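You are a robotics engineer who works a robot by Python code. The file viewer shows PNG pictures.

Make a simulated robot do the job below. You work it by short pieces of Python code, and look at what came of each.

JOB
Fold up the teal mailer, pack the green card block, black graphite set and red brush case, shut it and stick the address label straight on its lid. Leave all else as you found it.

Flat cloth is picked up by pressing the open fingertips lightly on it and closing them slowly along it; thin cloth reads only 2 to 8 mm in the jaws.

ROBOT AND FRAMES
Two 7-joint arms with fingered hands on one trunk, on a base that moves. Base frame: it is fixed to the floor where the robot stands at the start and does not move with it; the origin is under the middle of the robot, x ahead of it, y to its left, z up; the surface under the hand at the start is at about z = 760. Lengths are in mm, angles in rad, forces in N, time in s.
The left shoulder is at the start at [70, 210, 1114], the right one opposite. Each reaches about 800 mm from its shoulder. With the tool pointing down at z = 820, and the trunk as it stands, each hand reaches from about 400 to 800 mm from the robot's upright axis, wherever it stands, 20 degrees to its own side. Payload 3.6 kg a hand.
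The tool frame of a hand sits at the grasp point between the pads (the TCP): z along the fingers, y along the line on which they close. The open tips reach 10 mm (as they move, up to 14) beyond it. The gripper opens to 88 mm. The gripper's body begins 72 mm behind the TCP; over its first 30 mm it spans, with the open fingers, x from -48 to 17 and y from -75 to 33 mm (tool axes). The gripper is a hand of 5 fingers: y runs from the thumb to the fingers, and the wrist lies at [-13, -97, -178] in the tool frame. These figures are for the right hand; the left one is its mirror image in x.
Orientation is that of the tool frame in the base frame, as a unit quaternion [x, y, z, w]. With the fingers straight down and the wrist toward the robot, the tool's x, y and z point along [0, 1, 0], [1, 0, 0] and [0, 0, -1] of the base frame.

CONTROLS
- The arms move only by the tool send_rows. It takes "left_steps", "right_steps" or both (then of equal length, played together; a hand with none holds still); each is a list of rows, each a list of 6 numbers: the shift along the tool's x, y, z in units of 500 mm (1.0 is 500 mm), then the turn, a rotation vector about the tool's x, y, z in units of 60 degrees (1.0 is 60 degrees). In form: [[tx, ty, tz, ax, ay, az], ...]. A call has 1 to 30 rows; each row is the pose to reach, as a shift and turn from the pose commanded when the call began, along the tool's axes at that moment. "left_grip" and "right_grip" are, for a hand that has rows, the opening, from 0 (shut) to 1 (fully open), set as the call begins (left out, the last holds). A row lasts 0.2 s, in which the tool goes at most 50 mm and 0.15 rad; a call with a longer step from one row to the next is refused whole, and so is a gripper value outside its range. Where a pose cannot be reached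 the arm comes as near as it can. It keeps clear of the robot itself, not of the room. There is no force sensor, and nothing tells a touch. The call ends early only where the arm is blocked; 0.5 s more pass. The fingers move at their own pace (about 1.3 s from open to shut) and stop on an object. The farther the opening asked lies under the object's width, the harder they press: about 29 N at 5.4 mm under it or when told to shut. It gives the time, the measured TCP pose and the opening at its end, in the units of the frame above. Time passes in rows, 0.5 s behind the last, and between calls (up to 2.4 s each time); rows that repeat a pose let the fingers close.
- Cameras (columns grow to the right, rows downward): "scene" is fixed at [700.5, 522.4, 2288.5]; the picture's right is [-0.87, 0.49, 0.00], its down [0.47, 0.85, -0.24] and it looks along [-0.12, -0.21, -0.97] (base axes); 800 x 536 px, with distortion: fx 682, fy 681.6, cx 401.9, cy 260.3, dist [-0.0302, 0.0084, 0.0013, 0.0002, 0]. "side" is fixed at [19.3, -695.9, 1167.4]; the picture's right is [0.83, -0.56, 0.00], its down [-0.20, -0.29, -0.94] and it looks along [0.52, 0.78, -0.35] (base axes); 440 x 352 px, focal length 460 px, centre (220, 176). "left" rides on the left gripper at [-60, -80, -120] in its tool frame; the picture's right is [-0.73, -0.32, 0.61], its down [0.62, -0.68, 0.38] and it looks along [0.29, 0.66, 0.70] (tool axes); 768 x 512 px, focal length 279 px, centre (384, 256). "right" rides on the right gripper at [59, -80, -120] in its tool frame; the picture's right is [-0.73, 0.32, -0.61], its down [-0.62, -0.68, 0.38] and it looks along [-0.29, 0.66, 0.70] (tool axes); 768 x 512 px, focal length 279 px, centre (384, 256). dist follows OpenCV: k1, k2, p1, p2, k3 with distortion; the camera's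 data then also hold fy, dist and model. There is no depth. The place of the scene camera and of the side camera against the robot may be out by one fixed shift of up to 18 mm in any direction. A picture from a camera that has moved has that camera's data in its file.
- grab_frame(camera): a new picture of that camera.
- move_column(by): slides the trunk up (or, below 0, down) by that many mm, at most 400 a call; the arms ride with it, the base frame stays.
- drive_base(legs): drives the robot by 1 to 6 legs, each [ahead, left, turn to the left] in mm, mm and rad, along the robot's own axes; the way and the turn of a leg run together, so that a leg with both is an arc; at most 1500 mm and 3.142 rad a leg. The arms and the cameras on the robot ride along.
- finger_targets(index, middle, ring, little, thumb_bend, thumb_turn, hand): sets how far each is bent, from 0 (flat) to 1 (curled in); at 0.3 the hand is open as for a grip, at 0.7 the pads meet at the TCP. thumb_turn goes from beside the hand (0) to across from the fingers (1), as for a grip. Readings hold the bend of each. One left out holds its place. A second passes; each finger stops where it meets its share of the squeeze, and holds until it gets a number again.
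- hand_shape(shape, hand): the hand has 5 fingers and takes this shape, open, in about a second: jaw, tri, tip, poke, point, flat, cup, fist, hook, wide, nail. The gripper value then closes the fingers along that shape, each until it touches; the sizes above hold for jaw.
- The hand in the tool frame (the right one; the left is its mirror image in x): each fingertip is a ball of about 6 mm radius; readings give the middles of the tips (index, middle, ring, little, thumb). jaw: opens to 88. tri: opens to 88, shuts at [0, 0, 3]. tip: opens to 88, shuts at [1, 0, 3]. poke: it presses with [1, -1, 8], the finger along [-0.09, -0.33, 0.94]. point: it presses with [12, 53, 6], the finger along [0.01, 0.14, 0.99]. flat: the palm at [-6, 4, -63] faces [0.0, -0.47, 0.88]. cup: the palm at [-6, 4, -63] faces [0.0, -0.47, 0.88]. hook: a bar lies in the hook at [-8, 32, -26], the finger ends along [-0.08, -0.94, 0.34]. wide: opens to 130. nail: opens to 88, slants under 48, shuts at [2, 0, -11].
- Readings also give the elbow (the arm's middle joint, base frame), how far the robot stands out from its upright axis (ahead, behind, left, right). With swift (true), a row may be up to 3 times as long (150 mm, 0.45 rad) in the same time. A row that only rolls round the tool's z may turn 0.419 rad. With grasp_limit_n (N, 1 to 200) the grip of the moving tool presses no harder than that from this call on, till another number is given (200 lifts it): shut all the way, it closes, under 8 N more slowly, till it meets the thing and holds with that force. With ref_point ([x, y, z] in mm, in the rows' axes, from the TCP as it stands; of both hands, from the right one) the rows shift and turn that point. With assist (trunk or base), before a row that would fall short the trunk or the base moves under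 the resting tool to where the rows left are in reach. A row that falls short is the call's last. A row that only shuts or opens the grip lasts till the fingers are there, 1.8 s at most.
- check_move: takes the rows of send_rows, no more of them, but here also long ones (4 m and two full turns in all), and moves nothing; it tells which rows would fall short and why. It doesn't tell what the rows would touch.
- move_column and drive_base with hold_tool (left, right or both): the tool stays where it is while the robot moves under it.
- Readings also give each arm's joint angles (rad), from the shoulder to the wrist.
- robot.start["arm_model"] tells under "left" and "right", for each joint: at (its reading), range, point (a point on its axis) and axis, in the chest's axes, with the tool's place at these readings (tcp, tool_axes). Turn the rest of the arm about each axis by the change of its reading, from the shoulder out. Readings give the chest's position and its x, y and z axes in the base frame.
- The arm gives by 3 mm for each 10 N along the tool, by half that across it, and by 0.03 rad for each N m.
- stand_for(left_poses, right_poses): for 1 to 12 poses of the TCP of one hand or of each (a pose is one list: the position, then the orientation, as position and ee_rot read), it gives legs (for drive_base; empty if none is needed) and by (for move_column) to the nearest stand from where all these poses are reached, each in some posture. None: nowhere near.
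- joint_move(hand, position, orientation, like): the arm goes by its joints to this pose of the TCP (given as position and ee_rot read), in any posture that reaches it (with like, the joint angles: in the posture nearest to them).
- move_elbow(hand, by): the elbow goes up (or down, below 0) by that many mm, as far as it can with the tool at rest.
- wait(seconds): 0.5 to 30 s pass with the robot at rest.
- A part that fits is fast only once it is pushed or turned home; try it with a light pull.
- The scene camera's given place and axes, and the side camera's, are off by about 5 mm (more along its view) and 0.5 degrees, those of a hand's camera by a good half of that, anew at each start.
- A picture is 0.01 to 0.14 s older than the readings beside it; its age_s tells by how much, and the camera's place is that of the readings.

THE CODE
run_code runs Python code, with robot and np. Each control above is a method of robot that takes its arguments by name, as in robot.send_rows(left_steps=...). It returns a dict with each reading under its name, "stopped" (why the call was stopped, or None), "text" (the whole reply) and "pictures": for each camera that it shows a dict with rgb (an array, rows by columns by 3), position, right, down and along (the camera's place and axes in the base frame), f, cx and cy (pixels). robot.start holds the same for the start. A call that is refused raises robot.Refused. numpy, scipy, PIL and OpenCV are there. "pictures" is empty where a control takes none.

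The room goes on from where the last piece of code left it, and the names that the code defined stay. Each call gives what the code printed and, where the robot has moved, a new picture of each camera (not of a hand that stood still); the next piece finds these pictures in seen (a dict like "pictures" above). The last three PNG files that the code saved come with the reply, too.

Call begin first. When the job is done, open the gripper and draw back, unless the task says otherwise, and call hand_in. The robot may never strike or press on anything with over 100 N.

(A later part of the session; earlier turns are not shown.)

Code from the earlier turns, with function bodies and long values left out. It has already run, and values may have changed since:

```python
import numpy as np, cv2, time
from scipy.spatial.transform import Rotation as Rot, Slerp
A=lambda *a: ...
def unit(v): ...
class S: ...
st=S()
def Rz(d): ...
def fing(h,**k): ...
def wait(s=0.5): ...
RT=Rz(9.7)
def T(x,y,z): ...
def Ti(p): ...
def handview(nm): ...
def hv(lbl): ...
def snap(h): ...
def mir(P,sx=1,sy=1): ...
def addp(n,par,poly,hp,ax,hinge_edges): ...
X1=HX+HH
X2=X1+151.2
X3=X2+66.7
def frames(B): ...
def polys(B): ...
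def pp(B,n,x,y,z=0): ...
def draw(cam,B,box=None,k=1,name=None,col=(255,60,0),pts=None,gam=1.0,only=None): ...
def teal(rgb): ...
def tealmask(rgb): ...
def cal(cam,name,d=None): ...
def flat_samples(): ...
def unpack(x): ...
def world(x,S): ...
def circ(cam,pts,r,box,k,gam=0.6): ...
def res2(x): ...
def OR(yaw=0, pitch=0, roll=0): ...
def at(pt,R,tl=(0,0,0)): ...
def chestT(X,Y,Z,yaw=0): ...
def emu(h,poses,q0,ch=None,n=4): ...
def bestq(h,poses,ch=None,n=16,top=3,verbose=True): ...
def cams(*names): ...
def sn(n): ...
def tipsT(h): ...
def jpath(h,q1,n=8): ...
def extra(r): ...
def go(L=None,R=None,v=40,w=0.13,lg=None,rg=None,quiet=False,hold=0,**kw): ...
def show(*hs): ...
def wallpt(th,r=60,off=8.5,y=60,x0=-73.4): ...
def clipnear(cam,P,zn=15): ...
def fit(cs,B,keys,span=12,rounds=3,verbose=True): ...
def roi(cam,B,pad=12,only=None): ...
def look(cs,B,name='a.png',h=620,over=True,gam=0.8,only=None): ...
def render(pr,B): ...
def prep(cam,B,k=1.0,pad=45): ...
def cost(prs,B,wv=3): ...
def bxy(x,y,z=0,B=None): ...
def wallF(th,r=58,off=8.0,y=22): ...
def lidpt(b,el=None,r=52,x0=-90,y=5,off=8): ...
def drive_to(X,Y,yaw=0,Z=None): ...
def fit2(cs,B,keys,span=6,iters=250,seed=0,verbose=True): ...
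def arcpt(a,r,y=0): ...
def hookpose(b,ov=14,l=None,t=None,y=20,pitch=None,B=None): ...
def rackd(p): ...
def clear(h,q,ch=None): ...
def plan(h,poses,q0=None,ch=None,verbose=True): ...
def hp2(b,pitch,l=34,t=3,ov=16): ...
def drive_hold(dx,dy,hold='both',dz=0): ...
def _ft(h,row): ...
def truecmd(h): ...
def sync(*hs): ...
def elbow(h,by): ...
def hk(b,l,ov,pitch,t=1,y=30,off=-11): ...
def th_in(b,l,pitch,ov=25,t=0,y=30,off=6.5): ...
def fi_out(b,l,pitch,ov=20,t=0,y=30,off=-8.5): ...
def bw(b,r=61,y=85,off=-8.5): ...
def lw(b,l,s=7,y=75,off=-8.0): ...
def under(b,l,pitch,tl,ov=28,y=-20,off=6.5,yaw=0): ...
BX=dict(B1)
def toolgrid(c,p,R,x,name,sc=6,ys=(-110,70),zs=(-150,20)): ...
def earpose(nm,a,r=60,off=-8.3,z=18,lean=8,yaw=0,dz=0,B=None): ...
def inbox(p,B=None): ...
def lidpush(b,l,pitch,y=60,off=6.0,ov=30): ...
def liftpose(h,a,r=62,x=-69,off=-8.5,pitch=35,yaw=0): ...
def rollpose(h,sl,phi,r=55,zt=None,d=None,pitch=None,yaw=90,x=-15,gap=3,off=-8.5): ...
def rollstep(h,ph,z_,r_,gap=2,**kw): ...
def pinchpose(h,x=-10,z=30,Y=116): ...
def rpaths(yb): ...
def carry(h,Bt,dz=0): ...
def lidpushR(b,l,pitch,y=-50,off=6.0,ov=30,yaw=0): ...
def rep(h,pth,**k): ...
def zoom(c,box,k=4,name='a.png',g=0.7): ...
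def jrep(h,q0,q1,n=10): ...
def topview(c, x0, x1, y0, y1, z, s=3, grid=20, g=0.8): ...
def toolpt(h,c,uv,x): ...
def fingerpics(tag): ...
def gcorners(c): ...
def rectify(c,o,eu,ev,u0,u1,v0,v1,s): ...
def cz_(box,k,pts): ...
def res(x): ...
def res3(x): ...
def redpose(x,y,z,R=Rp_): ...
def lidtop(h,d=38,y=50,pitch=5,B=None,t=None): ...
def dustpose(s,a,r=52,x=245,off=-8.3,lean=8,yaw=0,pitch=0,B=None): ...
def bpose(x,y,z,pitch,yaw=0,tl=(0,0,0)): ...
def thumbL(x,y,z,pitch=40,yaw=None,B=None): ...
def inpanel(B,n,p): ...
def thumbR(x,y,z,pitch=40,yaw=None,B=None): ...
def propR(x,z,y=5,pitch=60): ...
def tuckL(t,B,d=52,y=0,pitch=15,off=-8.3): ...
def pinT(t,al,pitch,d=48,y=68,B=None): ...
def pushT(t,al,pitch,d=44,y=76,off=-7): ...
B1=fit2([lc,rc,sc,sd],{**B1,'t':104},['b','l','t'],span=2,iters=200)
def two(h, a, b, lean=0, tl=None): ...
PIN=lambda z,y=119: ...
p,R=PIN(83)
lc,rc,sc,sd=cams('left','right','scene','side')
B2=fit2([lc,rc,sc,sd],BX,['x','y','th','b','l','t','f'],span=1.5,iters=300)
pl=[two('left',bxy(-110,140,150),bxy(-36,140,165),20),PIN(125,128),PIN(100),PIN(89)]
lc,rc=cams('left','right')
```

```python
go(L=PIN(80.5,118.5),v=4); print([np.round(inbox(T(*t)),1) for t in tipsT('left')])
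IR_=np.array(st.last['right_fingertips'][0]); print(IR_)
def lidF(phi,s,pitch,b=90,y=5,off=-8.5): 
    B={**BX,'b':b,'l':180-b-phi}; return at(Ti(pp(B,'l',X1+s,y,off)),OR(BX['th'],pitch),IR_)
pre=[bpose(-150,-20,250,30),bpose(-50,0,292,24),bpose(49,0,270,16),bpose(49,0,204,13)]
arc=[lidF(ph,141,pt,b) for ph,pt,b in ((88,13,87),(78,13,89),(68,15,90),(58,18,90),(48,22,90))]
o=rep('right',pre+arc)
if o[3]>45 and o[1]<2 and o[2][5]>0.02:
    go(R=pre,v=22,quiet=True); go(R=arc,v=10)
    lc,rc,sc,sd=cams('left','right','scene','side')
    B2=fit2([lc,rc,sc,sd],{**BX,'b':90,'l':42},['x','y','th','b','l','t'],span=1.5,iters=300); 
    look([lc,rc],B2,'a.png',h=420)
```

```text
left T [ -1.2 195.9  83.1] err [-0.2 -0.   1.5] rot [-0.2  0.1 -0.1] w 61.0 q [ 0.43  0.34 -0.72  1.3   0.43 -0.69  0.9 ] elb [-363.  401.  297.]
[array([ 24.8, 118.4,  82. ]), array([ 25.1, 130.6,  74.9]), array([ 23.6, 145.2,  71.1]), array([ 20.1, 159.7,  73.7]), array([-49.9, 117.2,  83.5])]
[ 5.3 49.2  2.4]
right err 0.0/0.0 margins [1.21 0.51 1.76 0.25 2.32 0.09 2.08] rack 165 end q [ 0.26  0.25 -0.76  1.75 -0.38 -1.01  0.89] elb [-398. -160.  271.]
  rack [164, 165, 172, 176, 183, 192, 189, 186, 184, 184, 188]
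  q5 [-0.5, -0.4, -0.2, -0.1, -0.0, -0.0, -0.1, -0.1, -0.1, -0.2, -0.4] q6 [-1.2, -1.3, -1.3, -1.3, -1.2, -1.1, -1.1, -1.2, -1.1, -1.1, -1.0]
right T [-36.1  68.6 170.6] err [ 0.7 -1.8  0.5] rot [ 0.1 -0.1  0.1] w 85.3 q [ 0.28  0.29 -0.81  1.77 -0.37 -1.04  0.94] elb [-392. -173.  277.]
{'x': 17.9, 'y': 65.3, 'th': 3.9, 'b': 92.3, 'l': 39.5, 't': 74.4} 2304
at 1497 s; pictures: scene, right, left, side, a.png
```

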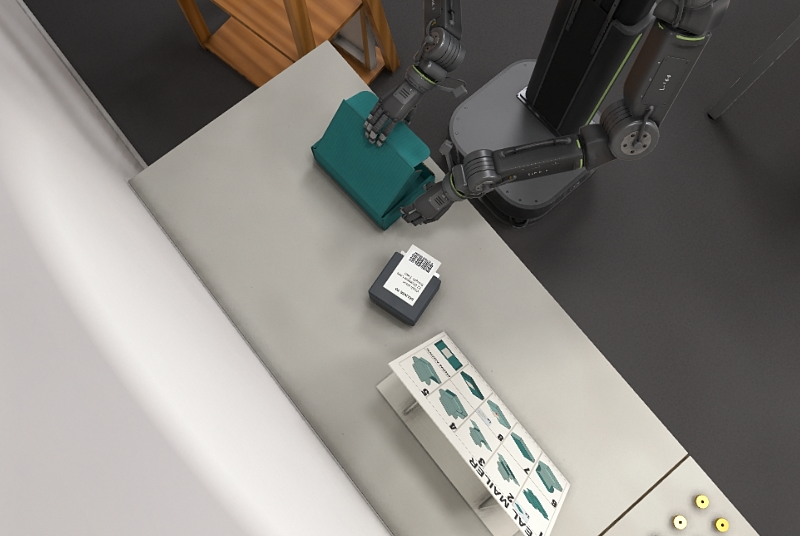

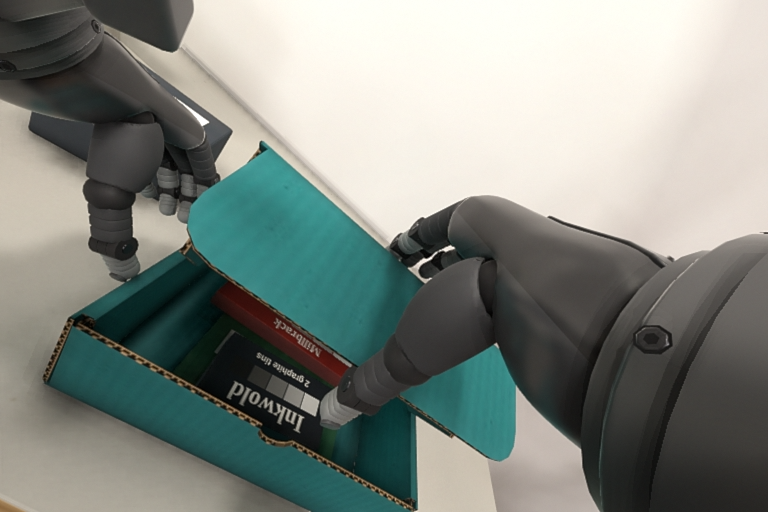

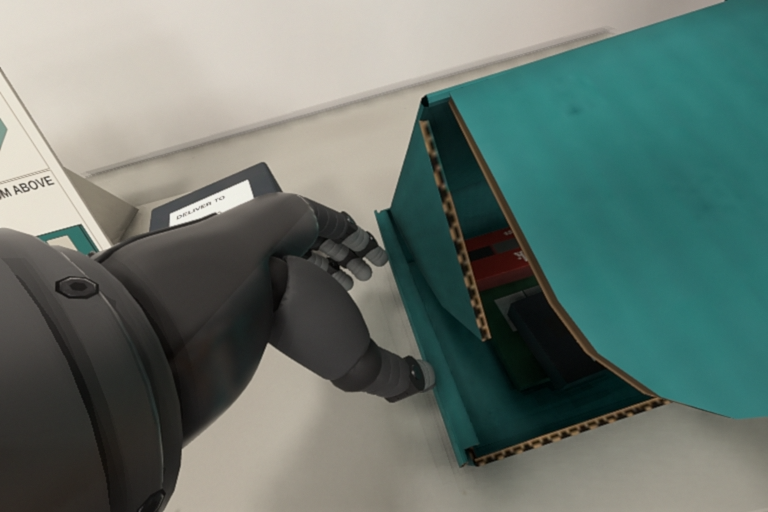

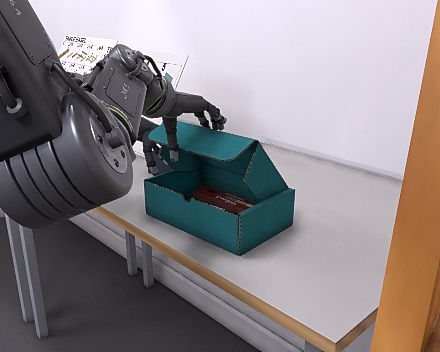

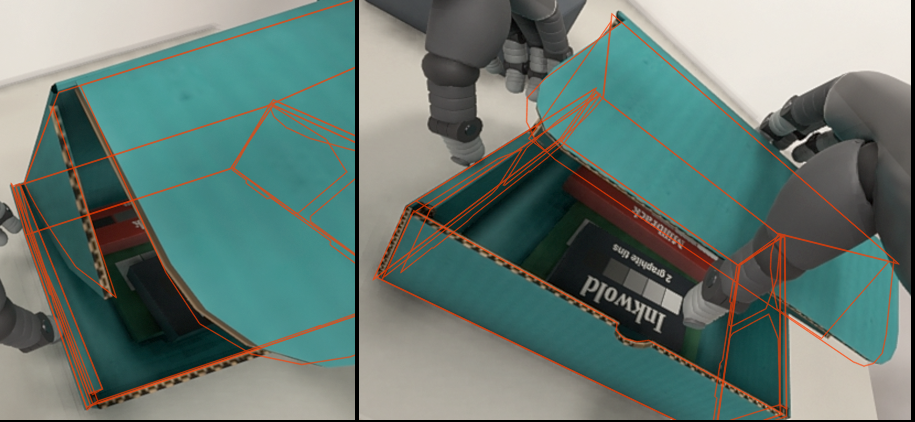

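```python
B2=fit2([lc,rc,sc,sd],{**B2,'b':90,'l':42,'t':70},['x','y','th','b','l','t','dl','dr'],span=1.5,iters=450,seed=2)
B2=fit2([lc,rc,sc,sd],B2,['x','y','th','b','l','t','dl','dr'],span=0.8,iters=300,seed=3)
look([lc,rc],B2,'a.png',h=420); look([sc,sd],B2,'b.png',h=420)
BX.update({k:B2[k] for k in ('x','y','th')})
print([np.round(inbox(T(*t)),1) for t in tipsT('left')]); print([inpanel(B2,'l',T(*t)) for t in tipsT('right')[:3]],inpanel(B2,'t',T(*tipsT('right')[4])))
```

```text
{'x': 17.8, 'y': 64.9, 'th': 3.1, 'b': 91.3, 'l': 40.9, 't': 68.9, 'dl': 98.1, 'dr': 94.8} 2047
{'x': 17.2, 'y': 65.0, 'th': 3.4, 'b': 91.4, 'l': 40.6, 't': 68.9, 'dl': 97.9, 'dr': 94.2} 1980
[array([ 27.8, 128.7,  80.4]), array([ 25. , 141.1,  72.5]), array([ 24.2, 155.1,  69.2]), array([ 23.5, 171.7,  73.4]), array([-47. , 126.2,  79.8])]
[array([289.9,  12.8,  -5.5]), array([286.7,  -0.5, -14.5]), array([289.8, -15.4, -15.6])] [384.3   4.5   9. ]
at 1497 s; pictures: a.png, b.png
```

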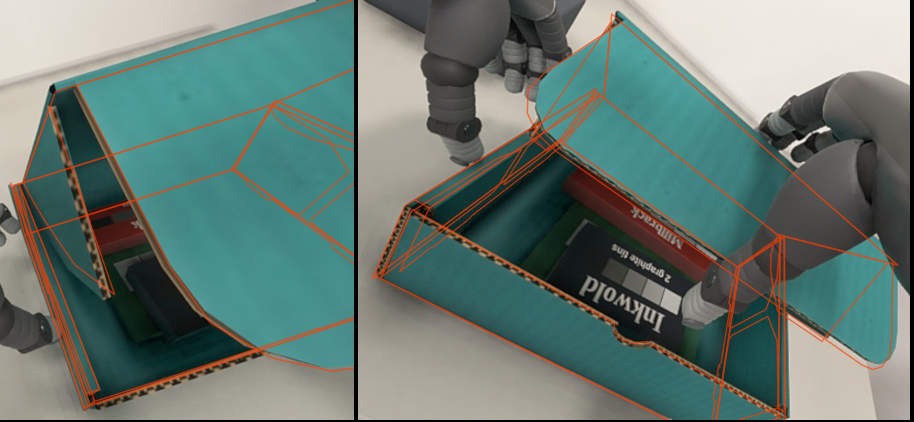

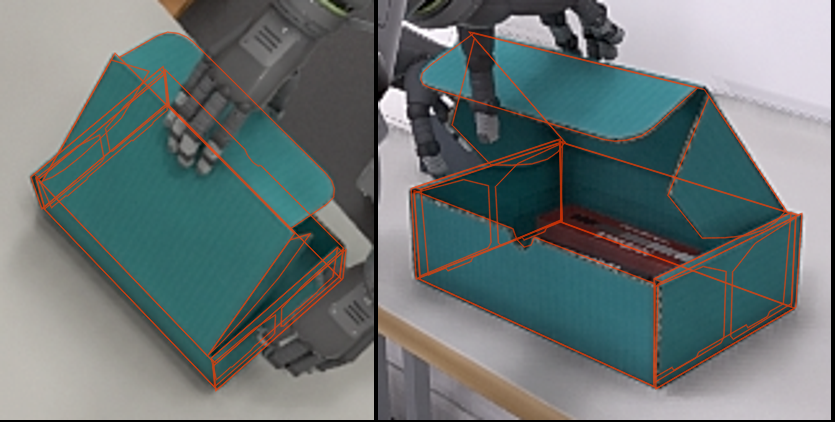

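```python
PIN2=lambda z,y1=116.5,y2=114.5: two('left',bxy(-48,y1,z),bxy(26,y2,z),28)
p,R=st.cmd['left']
go(L=[(p+A(0,0,12),R),PIN2(92),PIN2(87)],v=8)
print([np.round(inbox(T(*t)),1) for t in tipsT('left')])
lc,rc=cams('left','right'); zoom(lc,(320,190,500,440),4,'a.png'); zoom(rc,(40,150,260,340),4,'b.png')
```

```text
left T [ -2.  182.2  87.1] err [-1.3 -0.9 -0.8] rot [ 0.1  0.  -0. ] w 61.0 q [ 0.45  0.34 -0.74  1.31  0.47 -0.71  0.84] elb [-359.  402.  300.]
[array([ 25.4, 113.7,  86.1]), array([ 23.4, 126.2,  78.4]), array([ 23.3, 140.3,  75.1]), array([ 23.7, 156.9,  79.4]), array([-50.3, 116. ,  86.8])]
at 1499 s; pictures: scene, left, side, a.png, b.png
```

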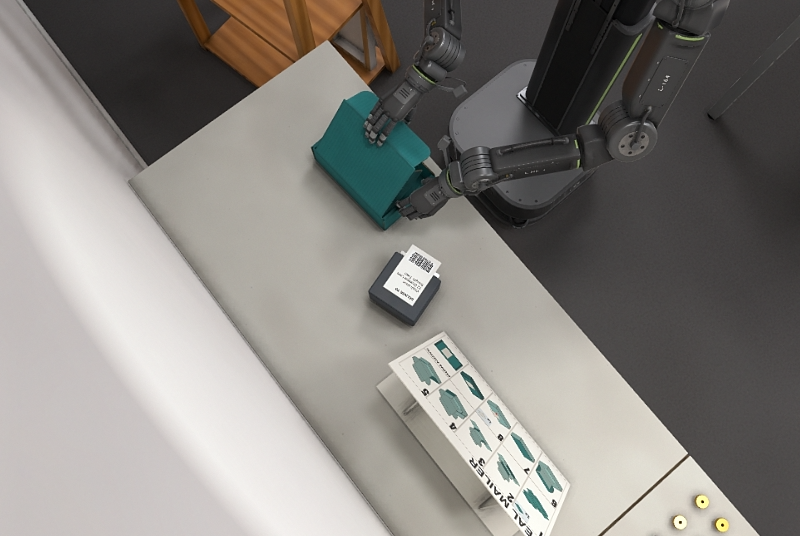

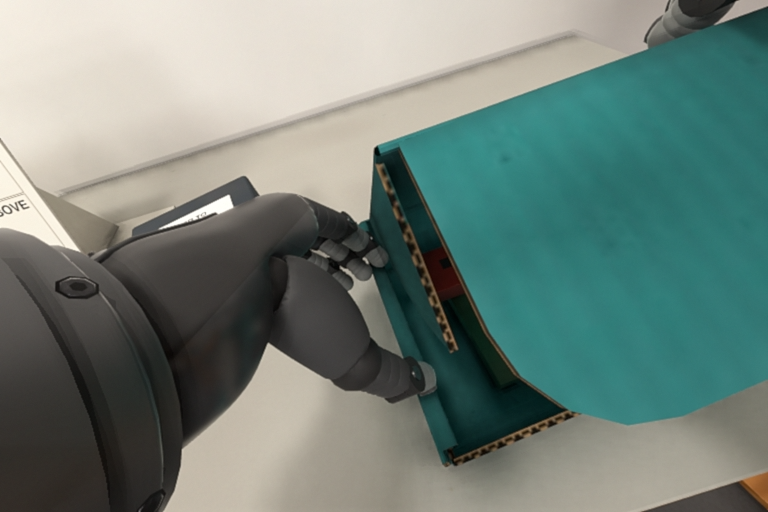

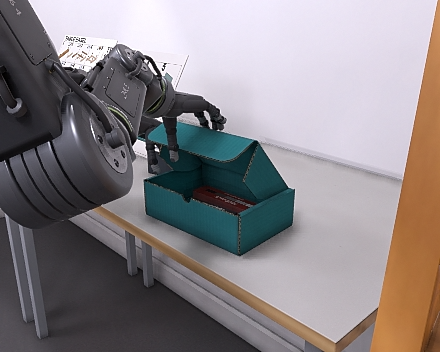

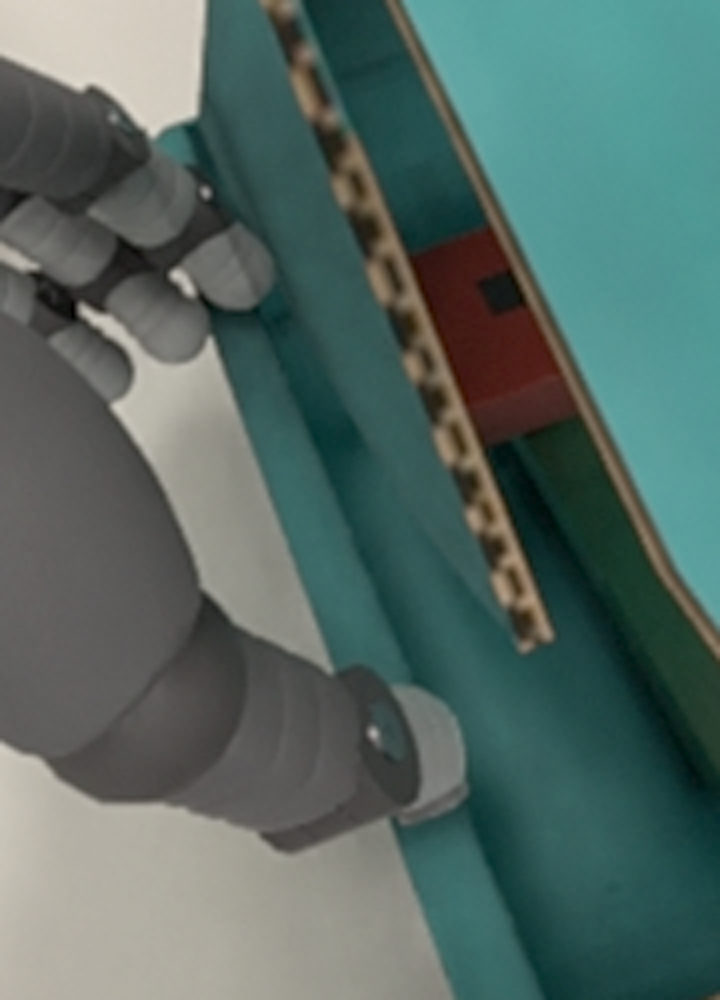

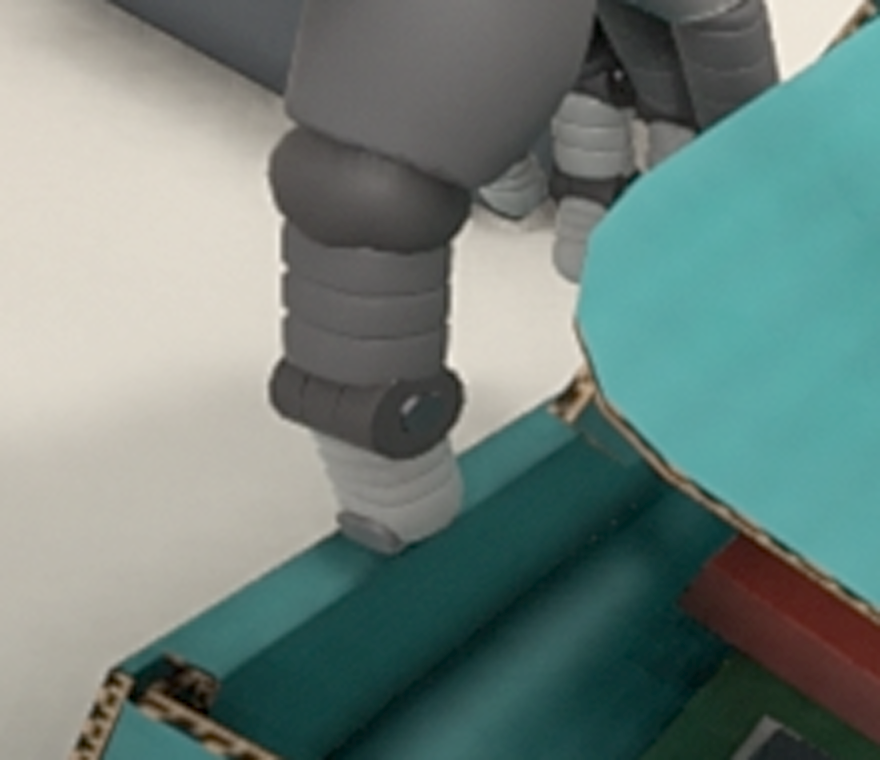

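```python
tl0=np.array(st.last['left_fingertips']); p,R=st.cmd['left']
fing('left',middle=0.08)
go(L=(p+RT@A(1,1.2,-6.5),R),v=3); wait(.5); show('left')
print([np.round(inbox(T(*t)),1) for t in tipsT('left')])
lc,rc,sc,sd=cams('left','right','scene','side'); zoom(lc,(320,190,500,440),3,'a.png')
B2=fit2([lc,rc,sc,sd],B2,['x','y','th','b','l','t'],span=0.8,iters=200,seed=3)
```

```text
left T [  3.  184.6  84.2] err [2.7 0.3 2.8] rot [ 0.2 -0.3  0.1] w 59.4 q [ 0.46  0.33 -0.75  1.27  0.48 -0.68  0.83] elb [-353.  403.  299.]
left T [  3.  184.6  84.2] err [2.7 0.3 2.8] rot [ 0.2 -0.3  0.1] w 59.1 q [ 0.46  0.33 -0.75  1.27  0.49 -0.68  0.83] elb [-353.  403.  299.]
[array([ 28.1, 115.3,  82.9]), array([ 72.4, 134.4,  85.8]), array([ 28.5, 142.5,  72.5]), array([ 28.8, 159.1,  76.8]), array([-45.5, 117.9,  83.6])]
{'x': 16.7, 'y': 65.7, 'th': 3.4, 'b': 91.7, 'l': 41.6, 't': 71.3} 2089
at 1502 s; pictures: scene, left, side, a.png
```

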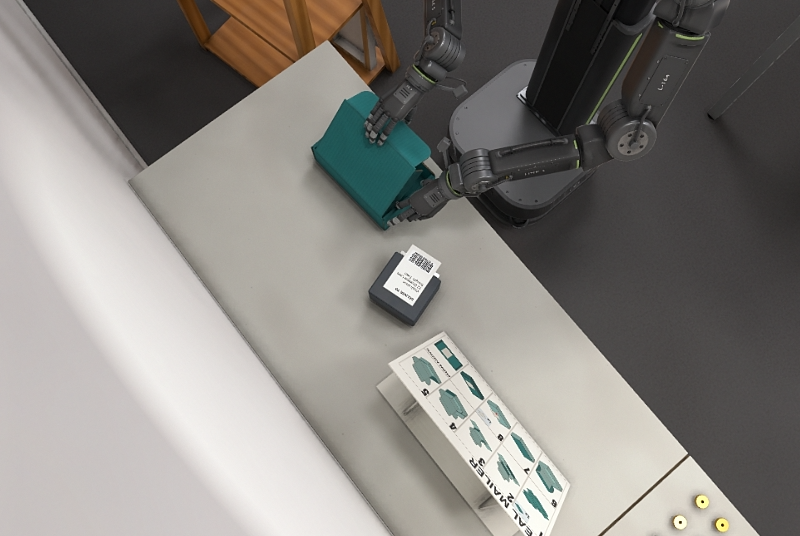

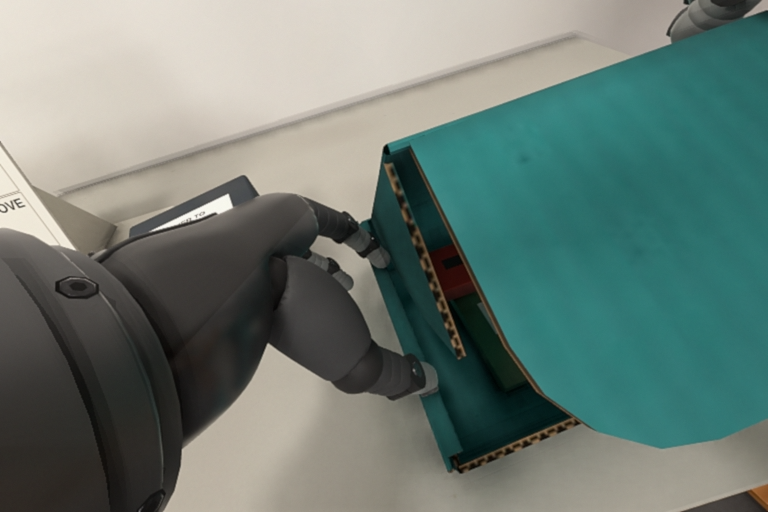

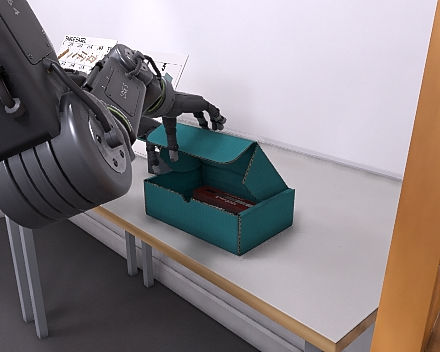

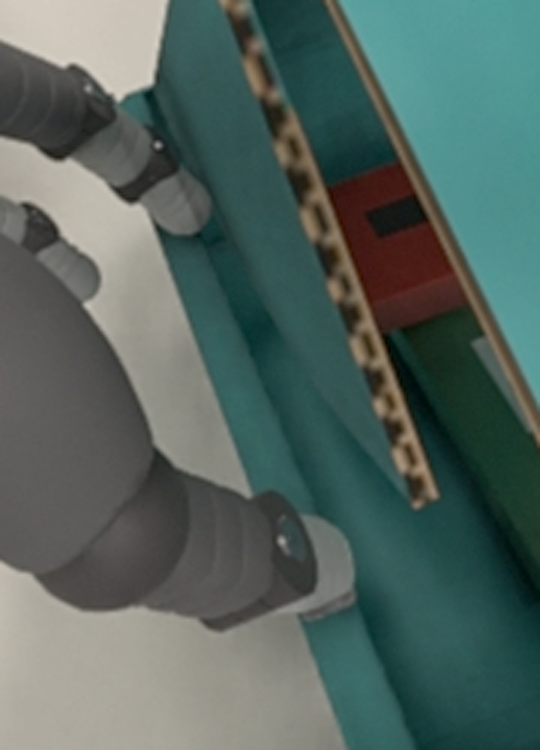

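```python
p,R=st.cmd['left']; go(L=(p+RT@A(0,0,-1.5),R),v=3,quiet=True)
BX.update({'x':17,'y':65.5,'th':3.4})
go(R=[lidF(47,139,12),lidF(47,137,4)],v=8,w=0.08,quiet=True)
p,R=st.cmd['right']; go(R=(p+R[:,1]*10,R),rg=0.76,quiet=True); wait(.6)
tpR=np.array(st.last['right_fingertips']); print(tpR)
from scipy.optimize import brentq
def Bs(phi,t,b=91): return {**BX,'b':b,'l':180-b-phi,'t':t}
def corner(phi,t,d=47,y=0,fo=-8.5,to=-8.5):
    B=Bs(phi,t); a=Ti(pp(B,'t',X2+d,y,to)); fm=(tpR[0]+tpR[1])/2; D=np.linalg.norm((fm-tpR[4])[1:])
    s=brentq(lambda s: np.linalg.norm(Ti(pp(B,'l',X1+s,y,fo))-a)-D,10,150)
    v=Ti(pp(B,'l',X1+s,y,fo))-a; u=fm-tpR[4]
    pitch=np.degrees(np.arctan2(v[2],np.hypot(v[0],v[1]))+np.arctan2(u[2],u[1]))
    P=at(a,OR(BX['th'],pitch),tpR[4]); cr=P[1].T@(pp(B,'l',X2+2.5,y,-2.5)-P[0])
    return P,round(s),round(pitch),np.round(cr)
seq=[(45,68),(43,80),(40,90),(37,98),(33,104),(28,106),(24,106),(21,106)]
for s_ in seq: print(s_,corner(*s_)[1:])
rep('right',[corner(*s_)[0] for s_ in seq]);
```

```text
[[  4.6  36.1   3.2]
 [ -9.2  40.7   3.7]
 [-23.1  35.2  -0.6]
 [-36.2  36.2 -11.6]
 [ -0.1 -36.1   4. ]]
(45, 68) (120, -4, array([ -0.,   9., -14.]))
(43, 80) (116, 2, array([ -0.,   7., -19.]))
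(40, 90) (110, 8, array([ -0.,   5., -25.]))
(37, 98) (104, 12, array([ -0.,   1., -30.]))
(33, 104) (99, 15, array([ -0.,  -2., -33.]))
(28, 106) (97, 20, array([ -0.,  -4., -35.]))
(24, 106) (97, 24, array([ -0.,  -4., -35.]))
(21, 106) (97, 27, array([ -0.,  -4., -35.]))
right err 0.0/0.0 margins [1.37 0.6  1.76 0.89 2.19 0.01 1.82] rack 173 end q [ 0.22  0.23 -0.8   1.51 -0.67 -0.78  1.19] elb [-410. -155.  265.]
  rack [174, 173, 174, 176, 179, 185, 191, 197]
  q5 [0.1, 0.0, -0.1, -0.2, -0.3, -0.4, -0.6, -0.7] q6 [-1.4, -1.3, -1.2, -1.1, -1.0, -0.9, -0.8, -0.8]
at 1506 s; pictures: scene, right, side
```

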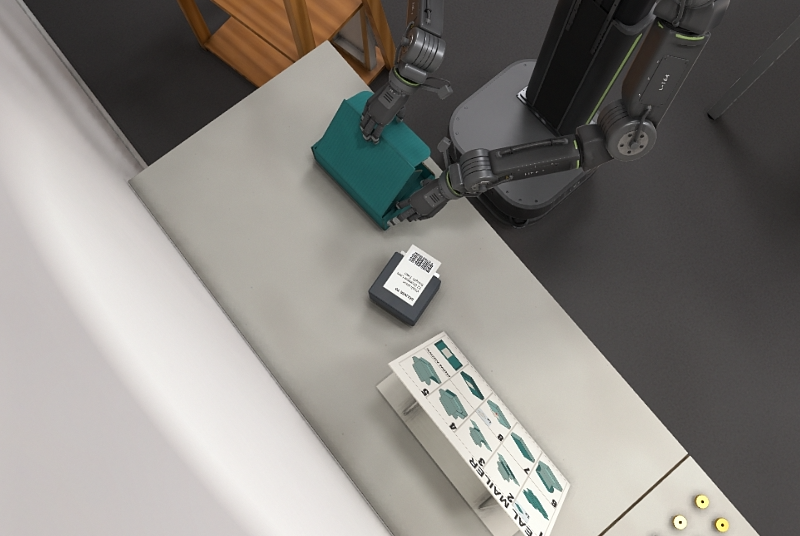

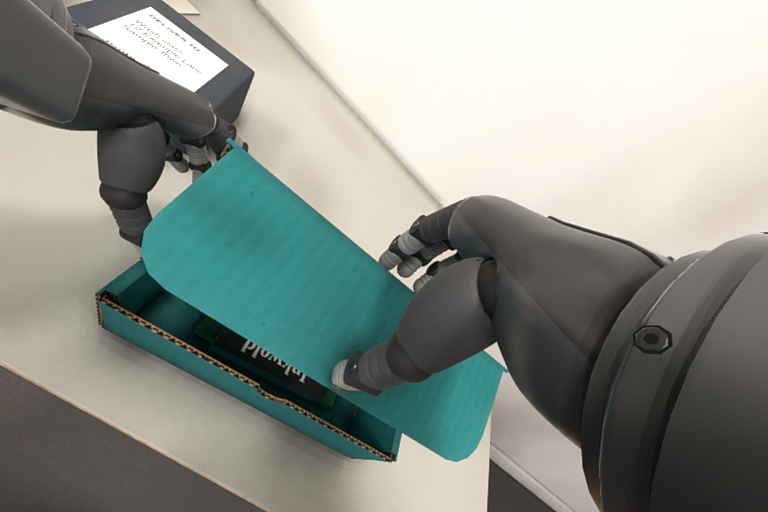

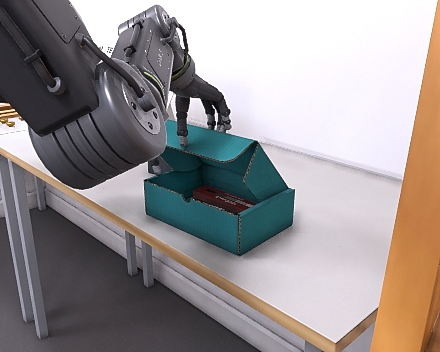

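```python
go(R=[corner(*s_)[0] for s_ in seq[1:5]],v=6,w=0.06)
lc,rc,sc,sd=cams('left','right','scene','side')
B2=fit2([lc,rc,sc,sd],Bs(33,102),['x','y','th','b','l','t'],span=1.5,iters=300,seed=3)
look([lc,rc],B2,'a.png',h=420); look([sc,sd],B2,'b.png',h=420)
print([inpanel(B2,'l',T(*t)) for t in tipsT('right')[:3]],inpanel(B2,'t',T(*tipsT('right')[4])), 'tip',np.round(inbox(pp(B2,'t',X3,0,-2.5)),1))
```

```text
right T [-24.2  63.4 131.3] err [-1.   0.2  1.3] rot [0.1 0.4 0.1] w 65.0 q [ 0.34  0.25 -0.79  1.6  -0.26 -1.01  0.91] elb [-373. -160.  277.]
{'x': 17.1, 'y': 66.5, 'th': 3.8, 'b': 92.3, 'l': 53.5, 't': 100.8} 1539
[array([250.9,   5. ,  -6.2]), array([251. ,  -9.5,  -7.4]), array([256.8, -23.6,  -5.1])] [351.4  -0.6  -7.6] tip [-79.1   0.5 100.6]
at 1509 s; pictures: scene, right, side, a.png, b.png
```

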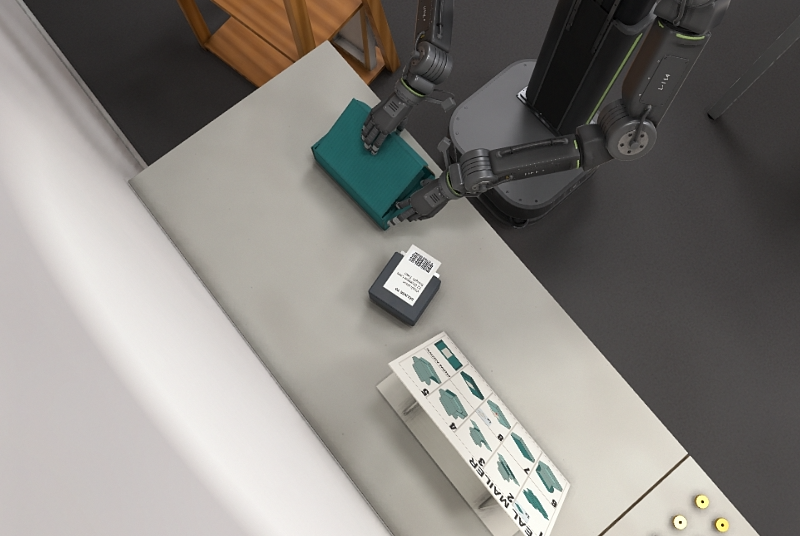

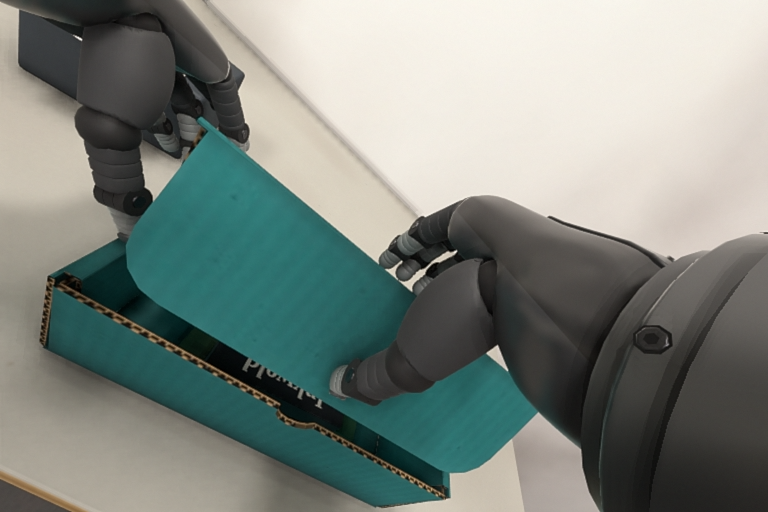

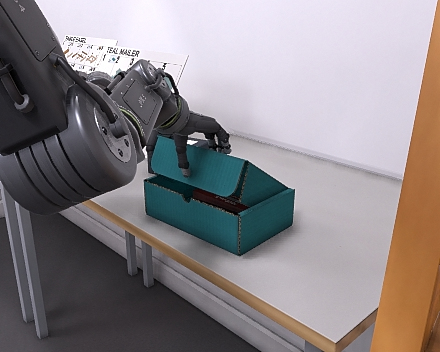

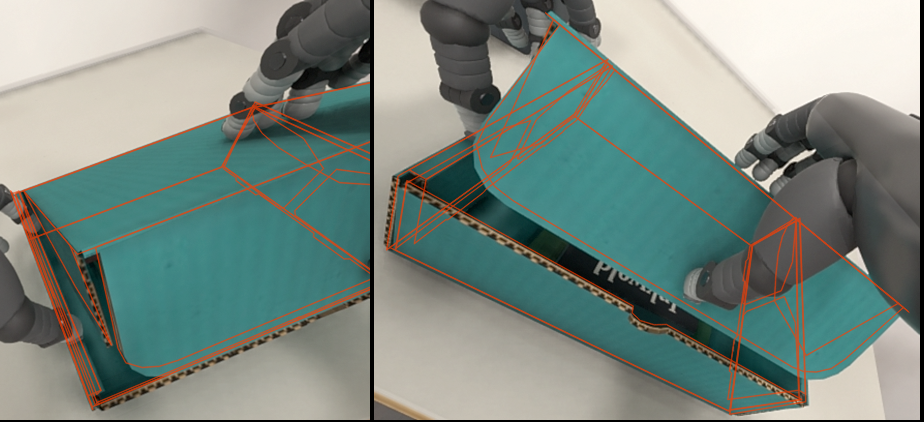

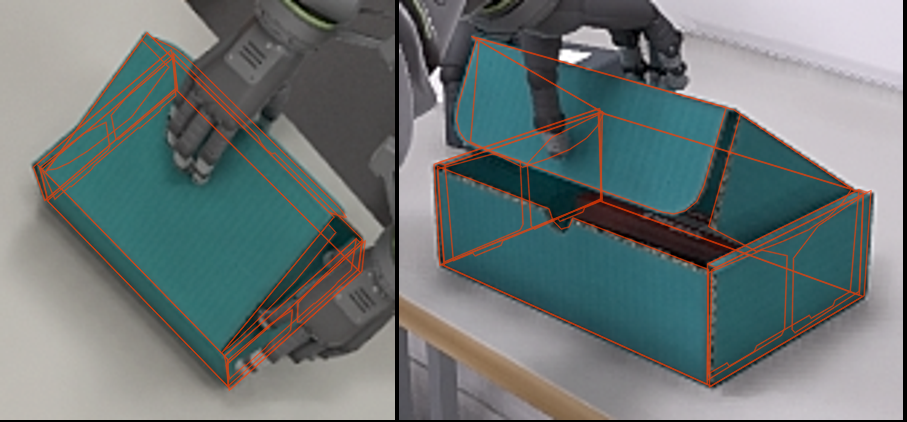

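```python
go(R=[corner(31,108)[0],corner(27,109.5)[0]],v=4,w=0.05)
lc,rc,sc,sd=cams('left','right','scene','side')
B2=fit2([lc,rc,sc,sd],Bs(28,106,92),['x','th','b','l','t','f'],span=1.2,iters=300,seed=3)
look([lc,rc],B2,'a.png',h=420); zoom(lc,(400,330,660,480),4,'b.png'); zoom(sd,(130,130,310,260),5,'c.png')
print([inpanel(B2,'l',T(*t)) for t in tipsT('right')[:3]],inpanel(B2,'t',T(*tipsT('right')[4])), 'tip',np.round(inbox(pp(B2,'t',X3,0,-2.5)),1))
```

```text
right T [-23.7  63.5 116.8] err [-0.   0.3  1.2] rot [-0.1  0.2  0.1] w 68.6 q [ 0.28  0.24 -0.79  1.56 -0.43 -0.89  1.01] elb [-391. -158.  274.]
{'x': 17.7, 'th': 3.9, 'b': 92.3, 'l': 60.1, 't': 102.5, 'f': 87.3} 1210
[array([243.6,   5.7, -10.2]), array([244.6,  -8.1,  -9.8]), array([246.7, -22.5, -12.1])] [351.5   1.1  -6.3] tip [-78.6  -0.7  82. ]
at 1510 s; pictures: scene, right, side, a.png, b.png, c.png
```

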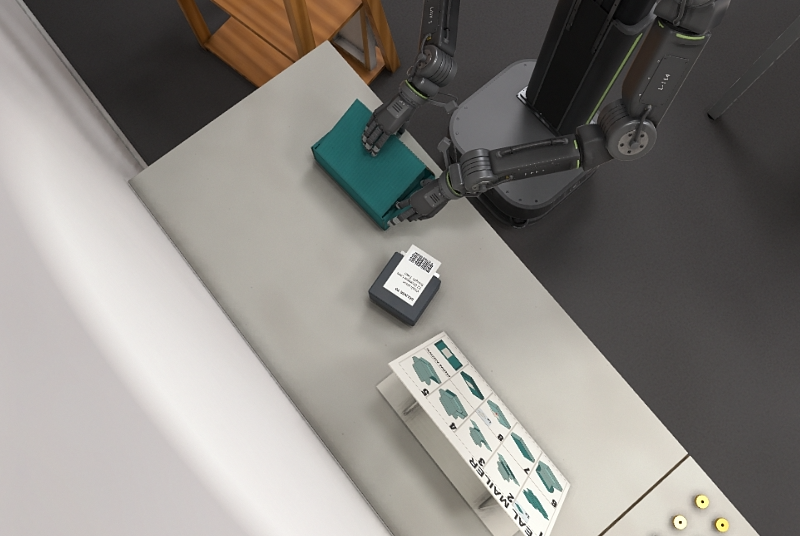

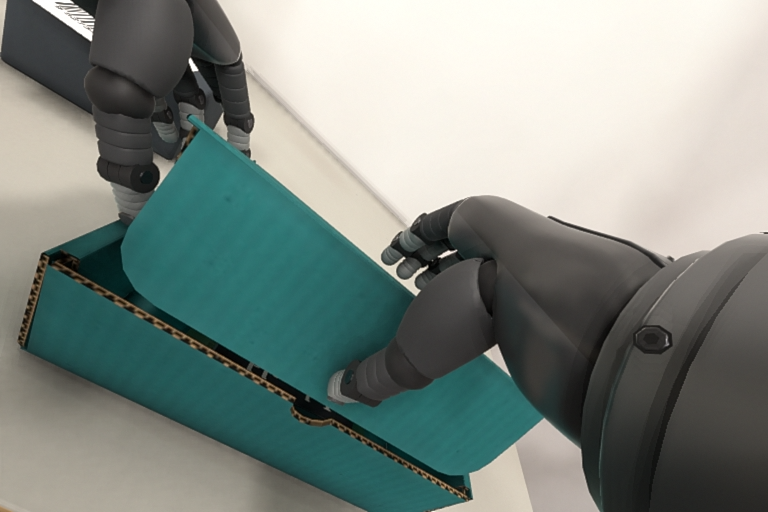

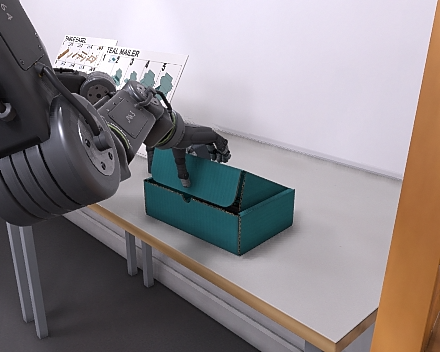

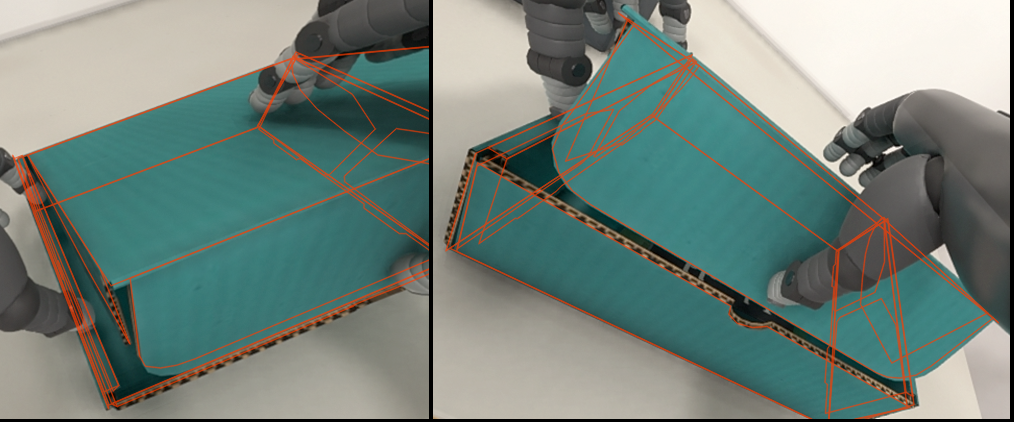

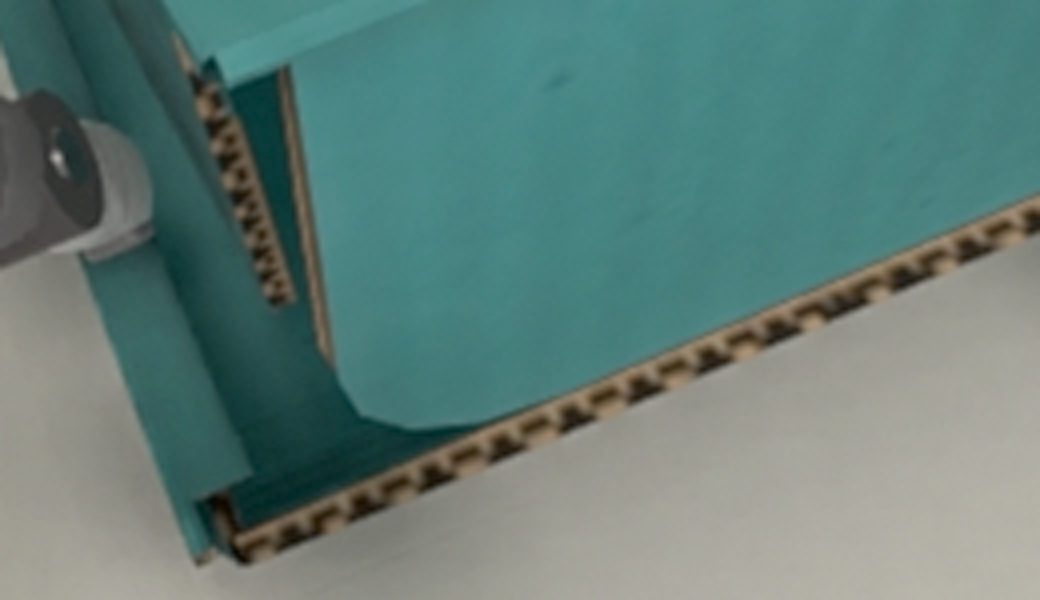

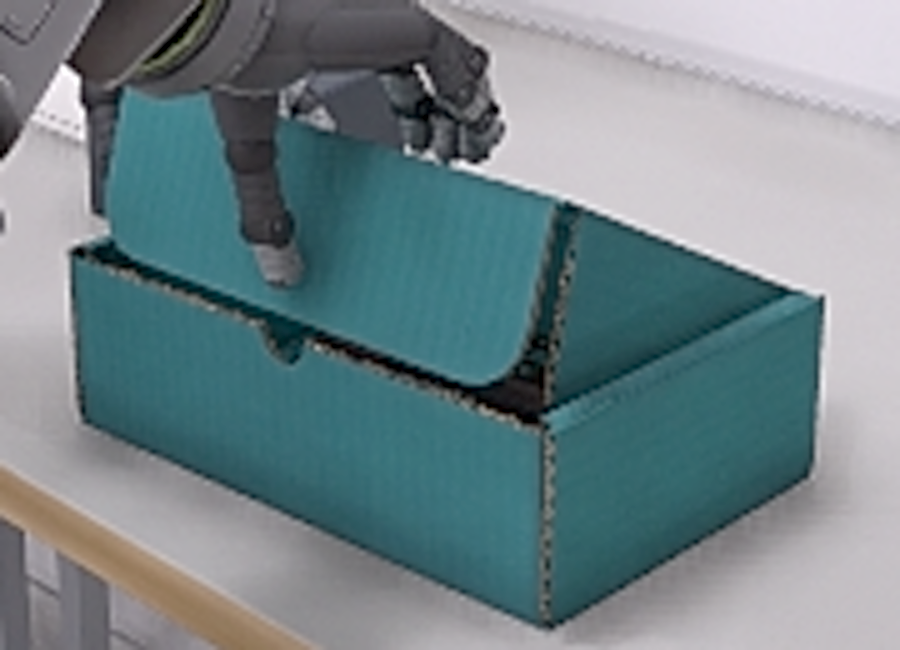

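```python
p,R=st.cmd['right']; dX=RT@Rz(BX['th'])@A(1,0,0)
go(R=(p+dX*3.5+A(0,0,-1),R),v=2)
lc,rc,sc,sd=cams('left','right','scene','side')
B2=fit2([lc,rc,sc,sd],{**B2,'t':106},['x','th','b','l','t','f'],span=1.0,iters=250,seed=3)
zoom(lc,(400,330,660,480),4,'b.png'); zoom(sd,(130,130,310,260),5,'c.png')
print([inpanel(B2,'l',T(*t)) for t in tipsT('right')[:3]],inpanel(B2,'t',T(*tipsT('right')[4])), 'tip',np.round(inbox(pp(B2,'t',X3,0,-2.5)),1))
```

```text
right T [-22.9  64.8 113.4] err [-2.7  1.4 -1.2] rot [-0.1  0.2  0.1] w 63.9 q [ 0.28  0.24 -0.79  1.54 -0.43 -0.89  1.01] elb [-394. -156.  273.]
{'x': 17.0, 'th': 3.8, 'b': 92.1, 'l': 60.1, 't': 106.8, 'f': 87.7} 1221
[array([240.9,   6.8,  -7.4]), array([241.9,  -7. ,  -6.9]), array([244. , -21.3,  -9.2])] [353.1   1.6  -8.2] tip [-74.1  -0.5  81.3]
at 1511 s; pictures: scene, right, side, b.png, c.png
```

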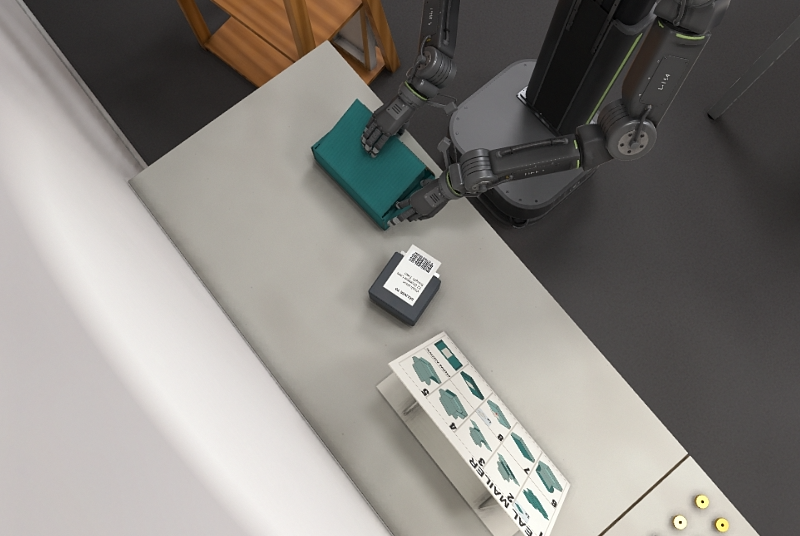

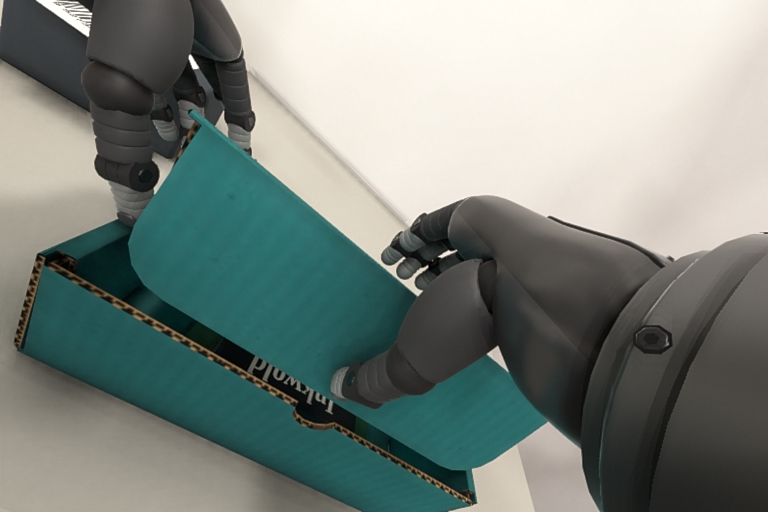

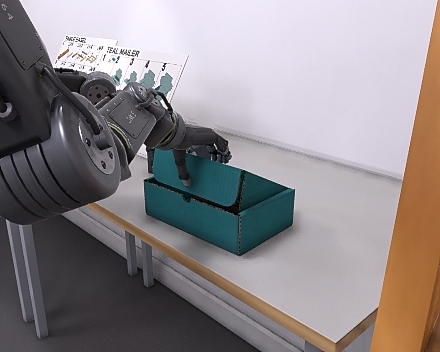

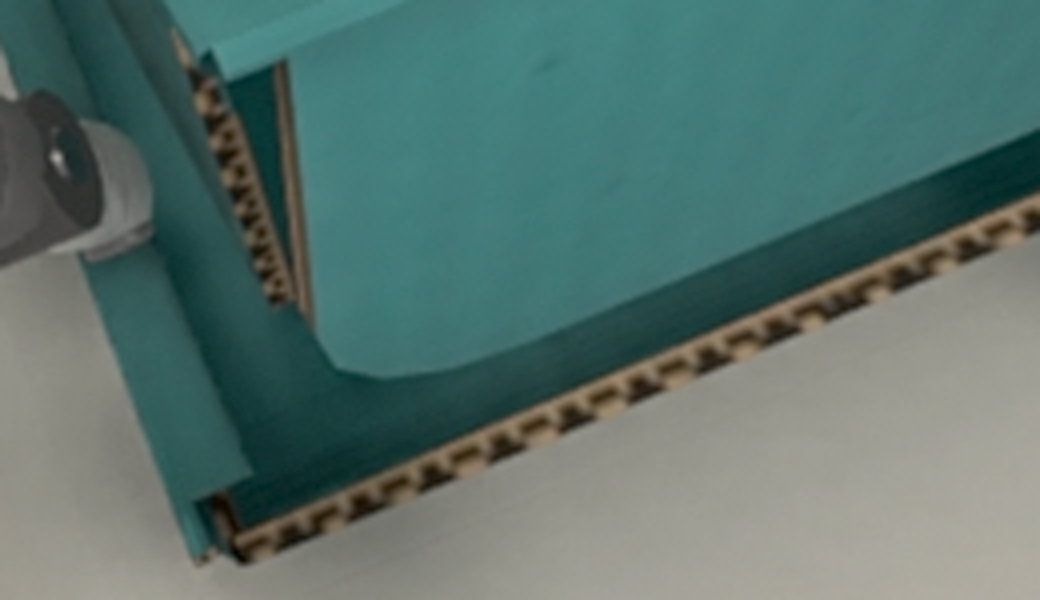

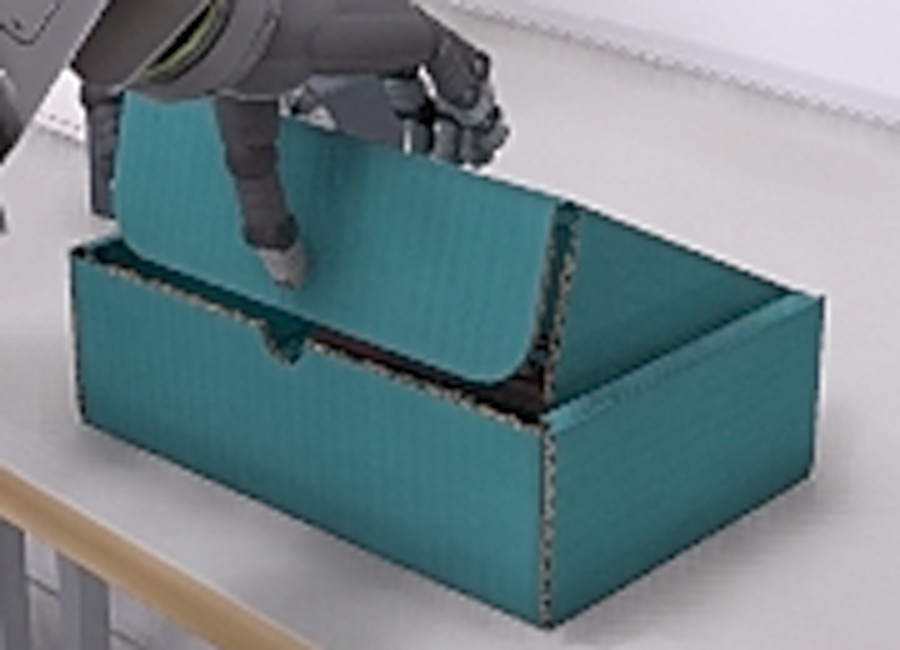

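```python
def abouthinge(P,deg,B):
    H=pp(B,'l',X1,0,0); ax=RT@Rz(BX['th'])@A(0,1,0); Q=Rot.from_rotvec(-ax*np.radians(deg)).as_matrix()
    return (H+Q@(P[0]-H),Q@P[1])
P0=st.cmd['right']; P1=abouthinge(P0,3,B2); P2=abouthinge(P0,6,B2); P2=(P2[0]-dX*1.0,P2[1])
print(np.round(inbox(P2[0]+P2[1]@np.array(st.last['right_fingertips'][4])),1))
go(R=[P1,P2],v=4,w=0.05)
lc,rc,sc,sd=cams('left','right','scene','side')
B2=fit2([lc,rc,sc,sd],{**B2,'l':B2['l']+6},['x','th','b','l','t','f'],span=1.0,iters=250,seed=3)
zoom(lc,(400,330,660,480),4,'b.png'); zoom(sd,(130,130,310,260),5,'c.png')
print([inpanel(B2,'l',T(*t)) for t in tipsT('right')[:3]],inpanel(B2,'t',T(*tipsT('right')[4])), 'tip',np.round(inbox(pp(B2,'t',X3,0,-2.5)),1))
```

```text
[-76.6  -0.4  83. ]
right T [-24.5  62.6 103.5] err [ 0.1 -0.5  0.9] rot [-0.   0.3  0. ] w 68.2 q [ 0.24  0.24 -0.8   1.5  -0.64 -0.78  1.17] elb [-406. -155.  266.]
{'x': 16.5, 'th': 3.4, 'b': 92.0, 'l': 65.1, 't': 107.6, 'f': 87.8} 1507
[array([240. ,   4.7,  -8.5]), array([240.9,  -9.1,  -8.1]), array([243. , -23.5, -10.4])] [354.6  -0.9  -5.8] tip [-73.5  -0.   68.4]
at 1513 s; pictures: scene, right, side, b.png, c.png
```

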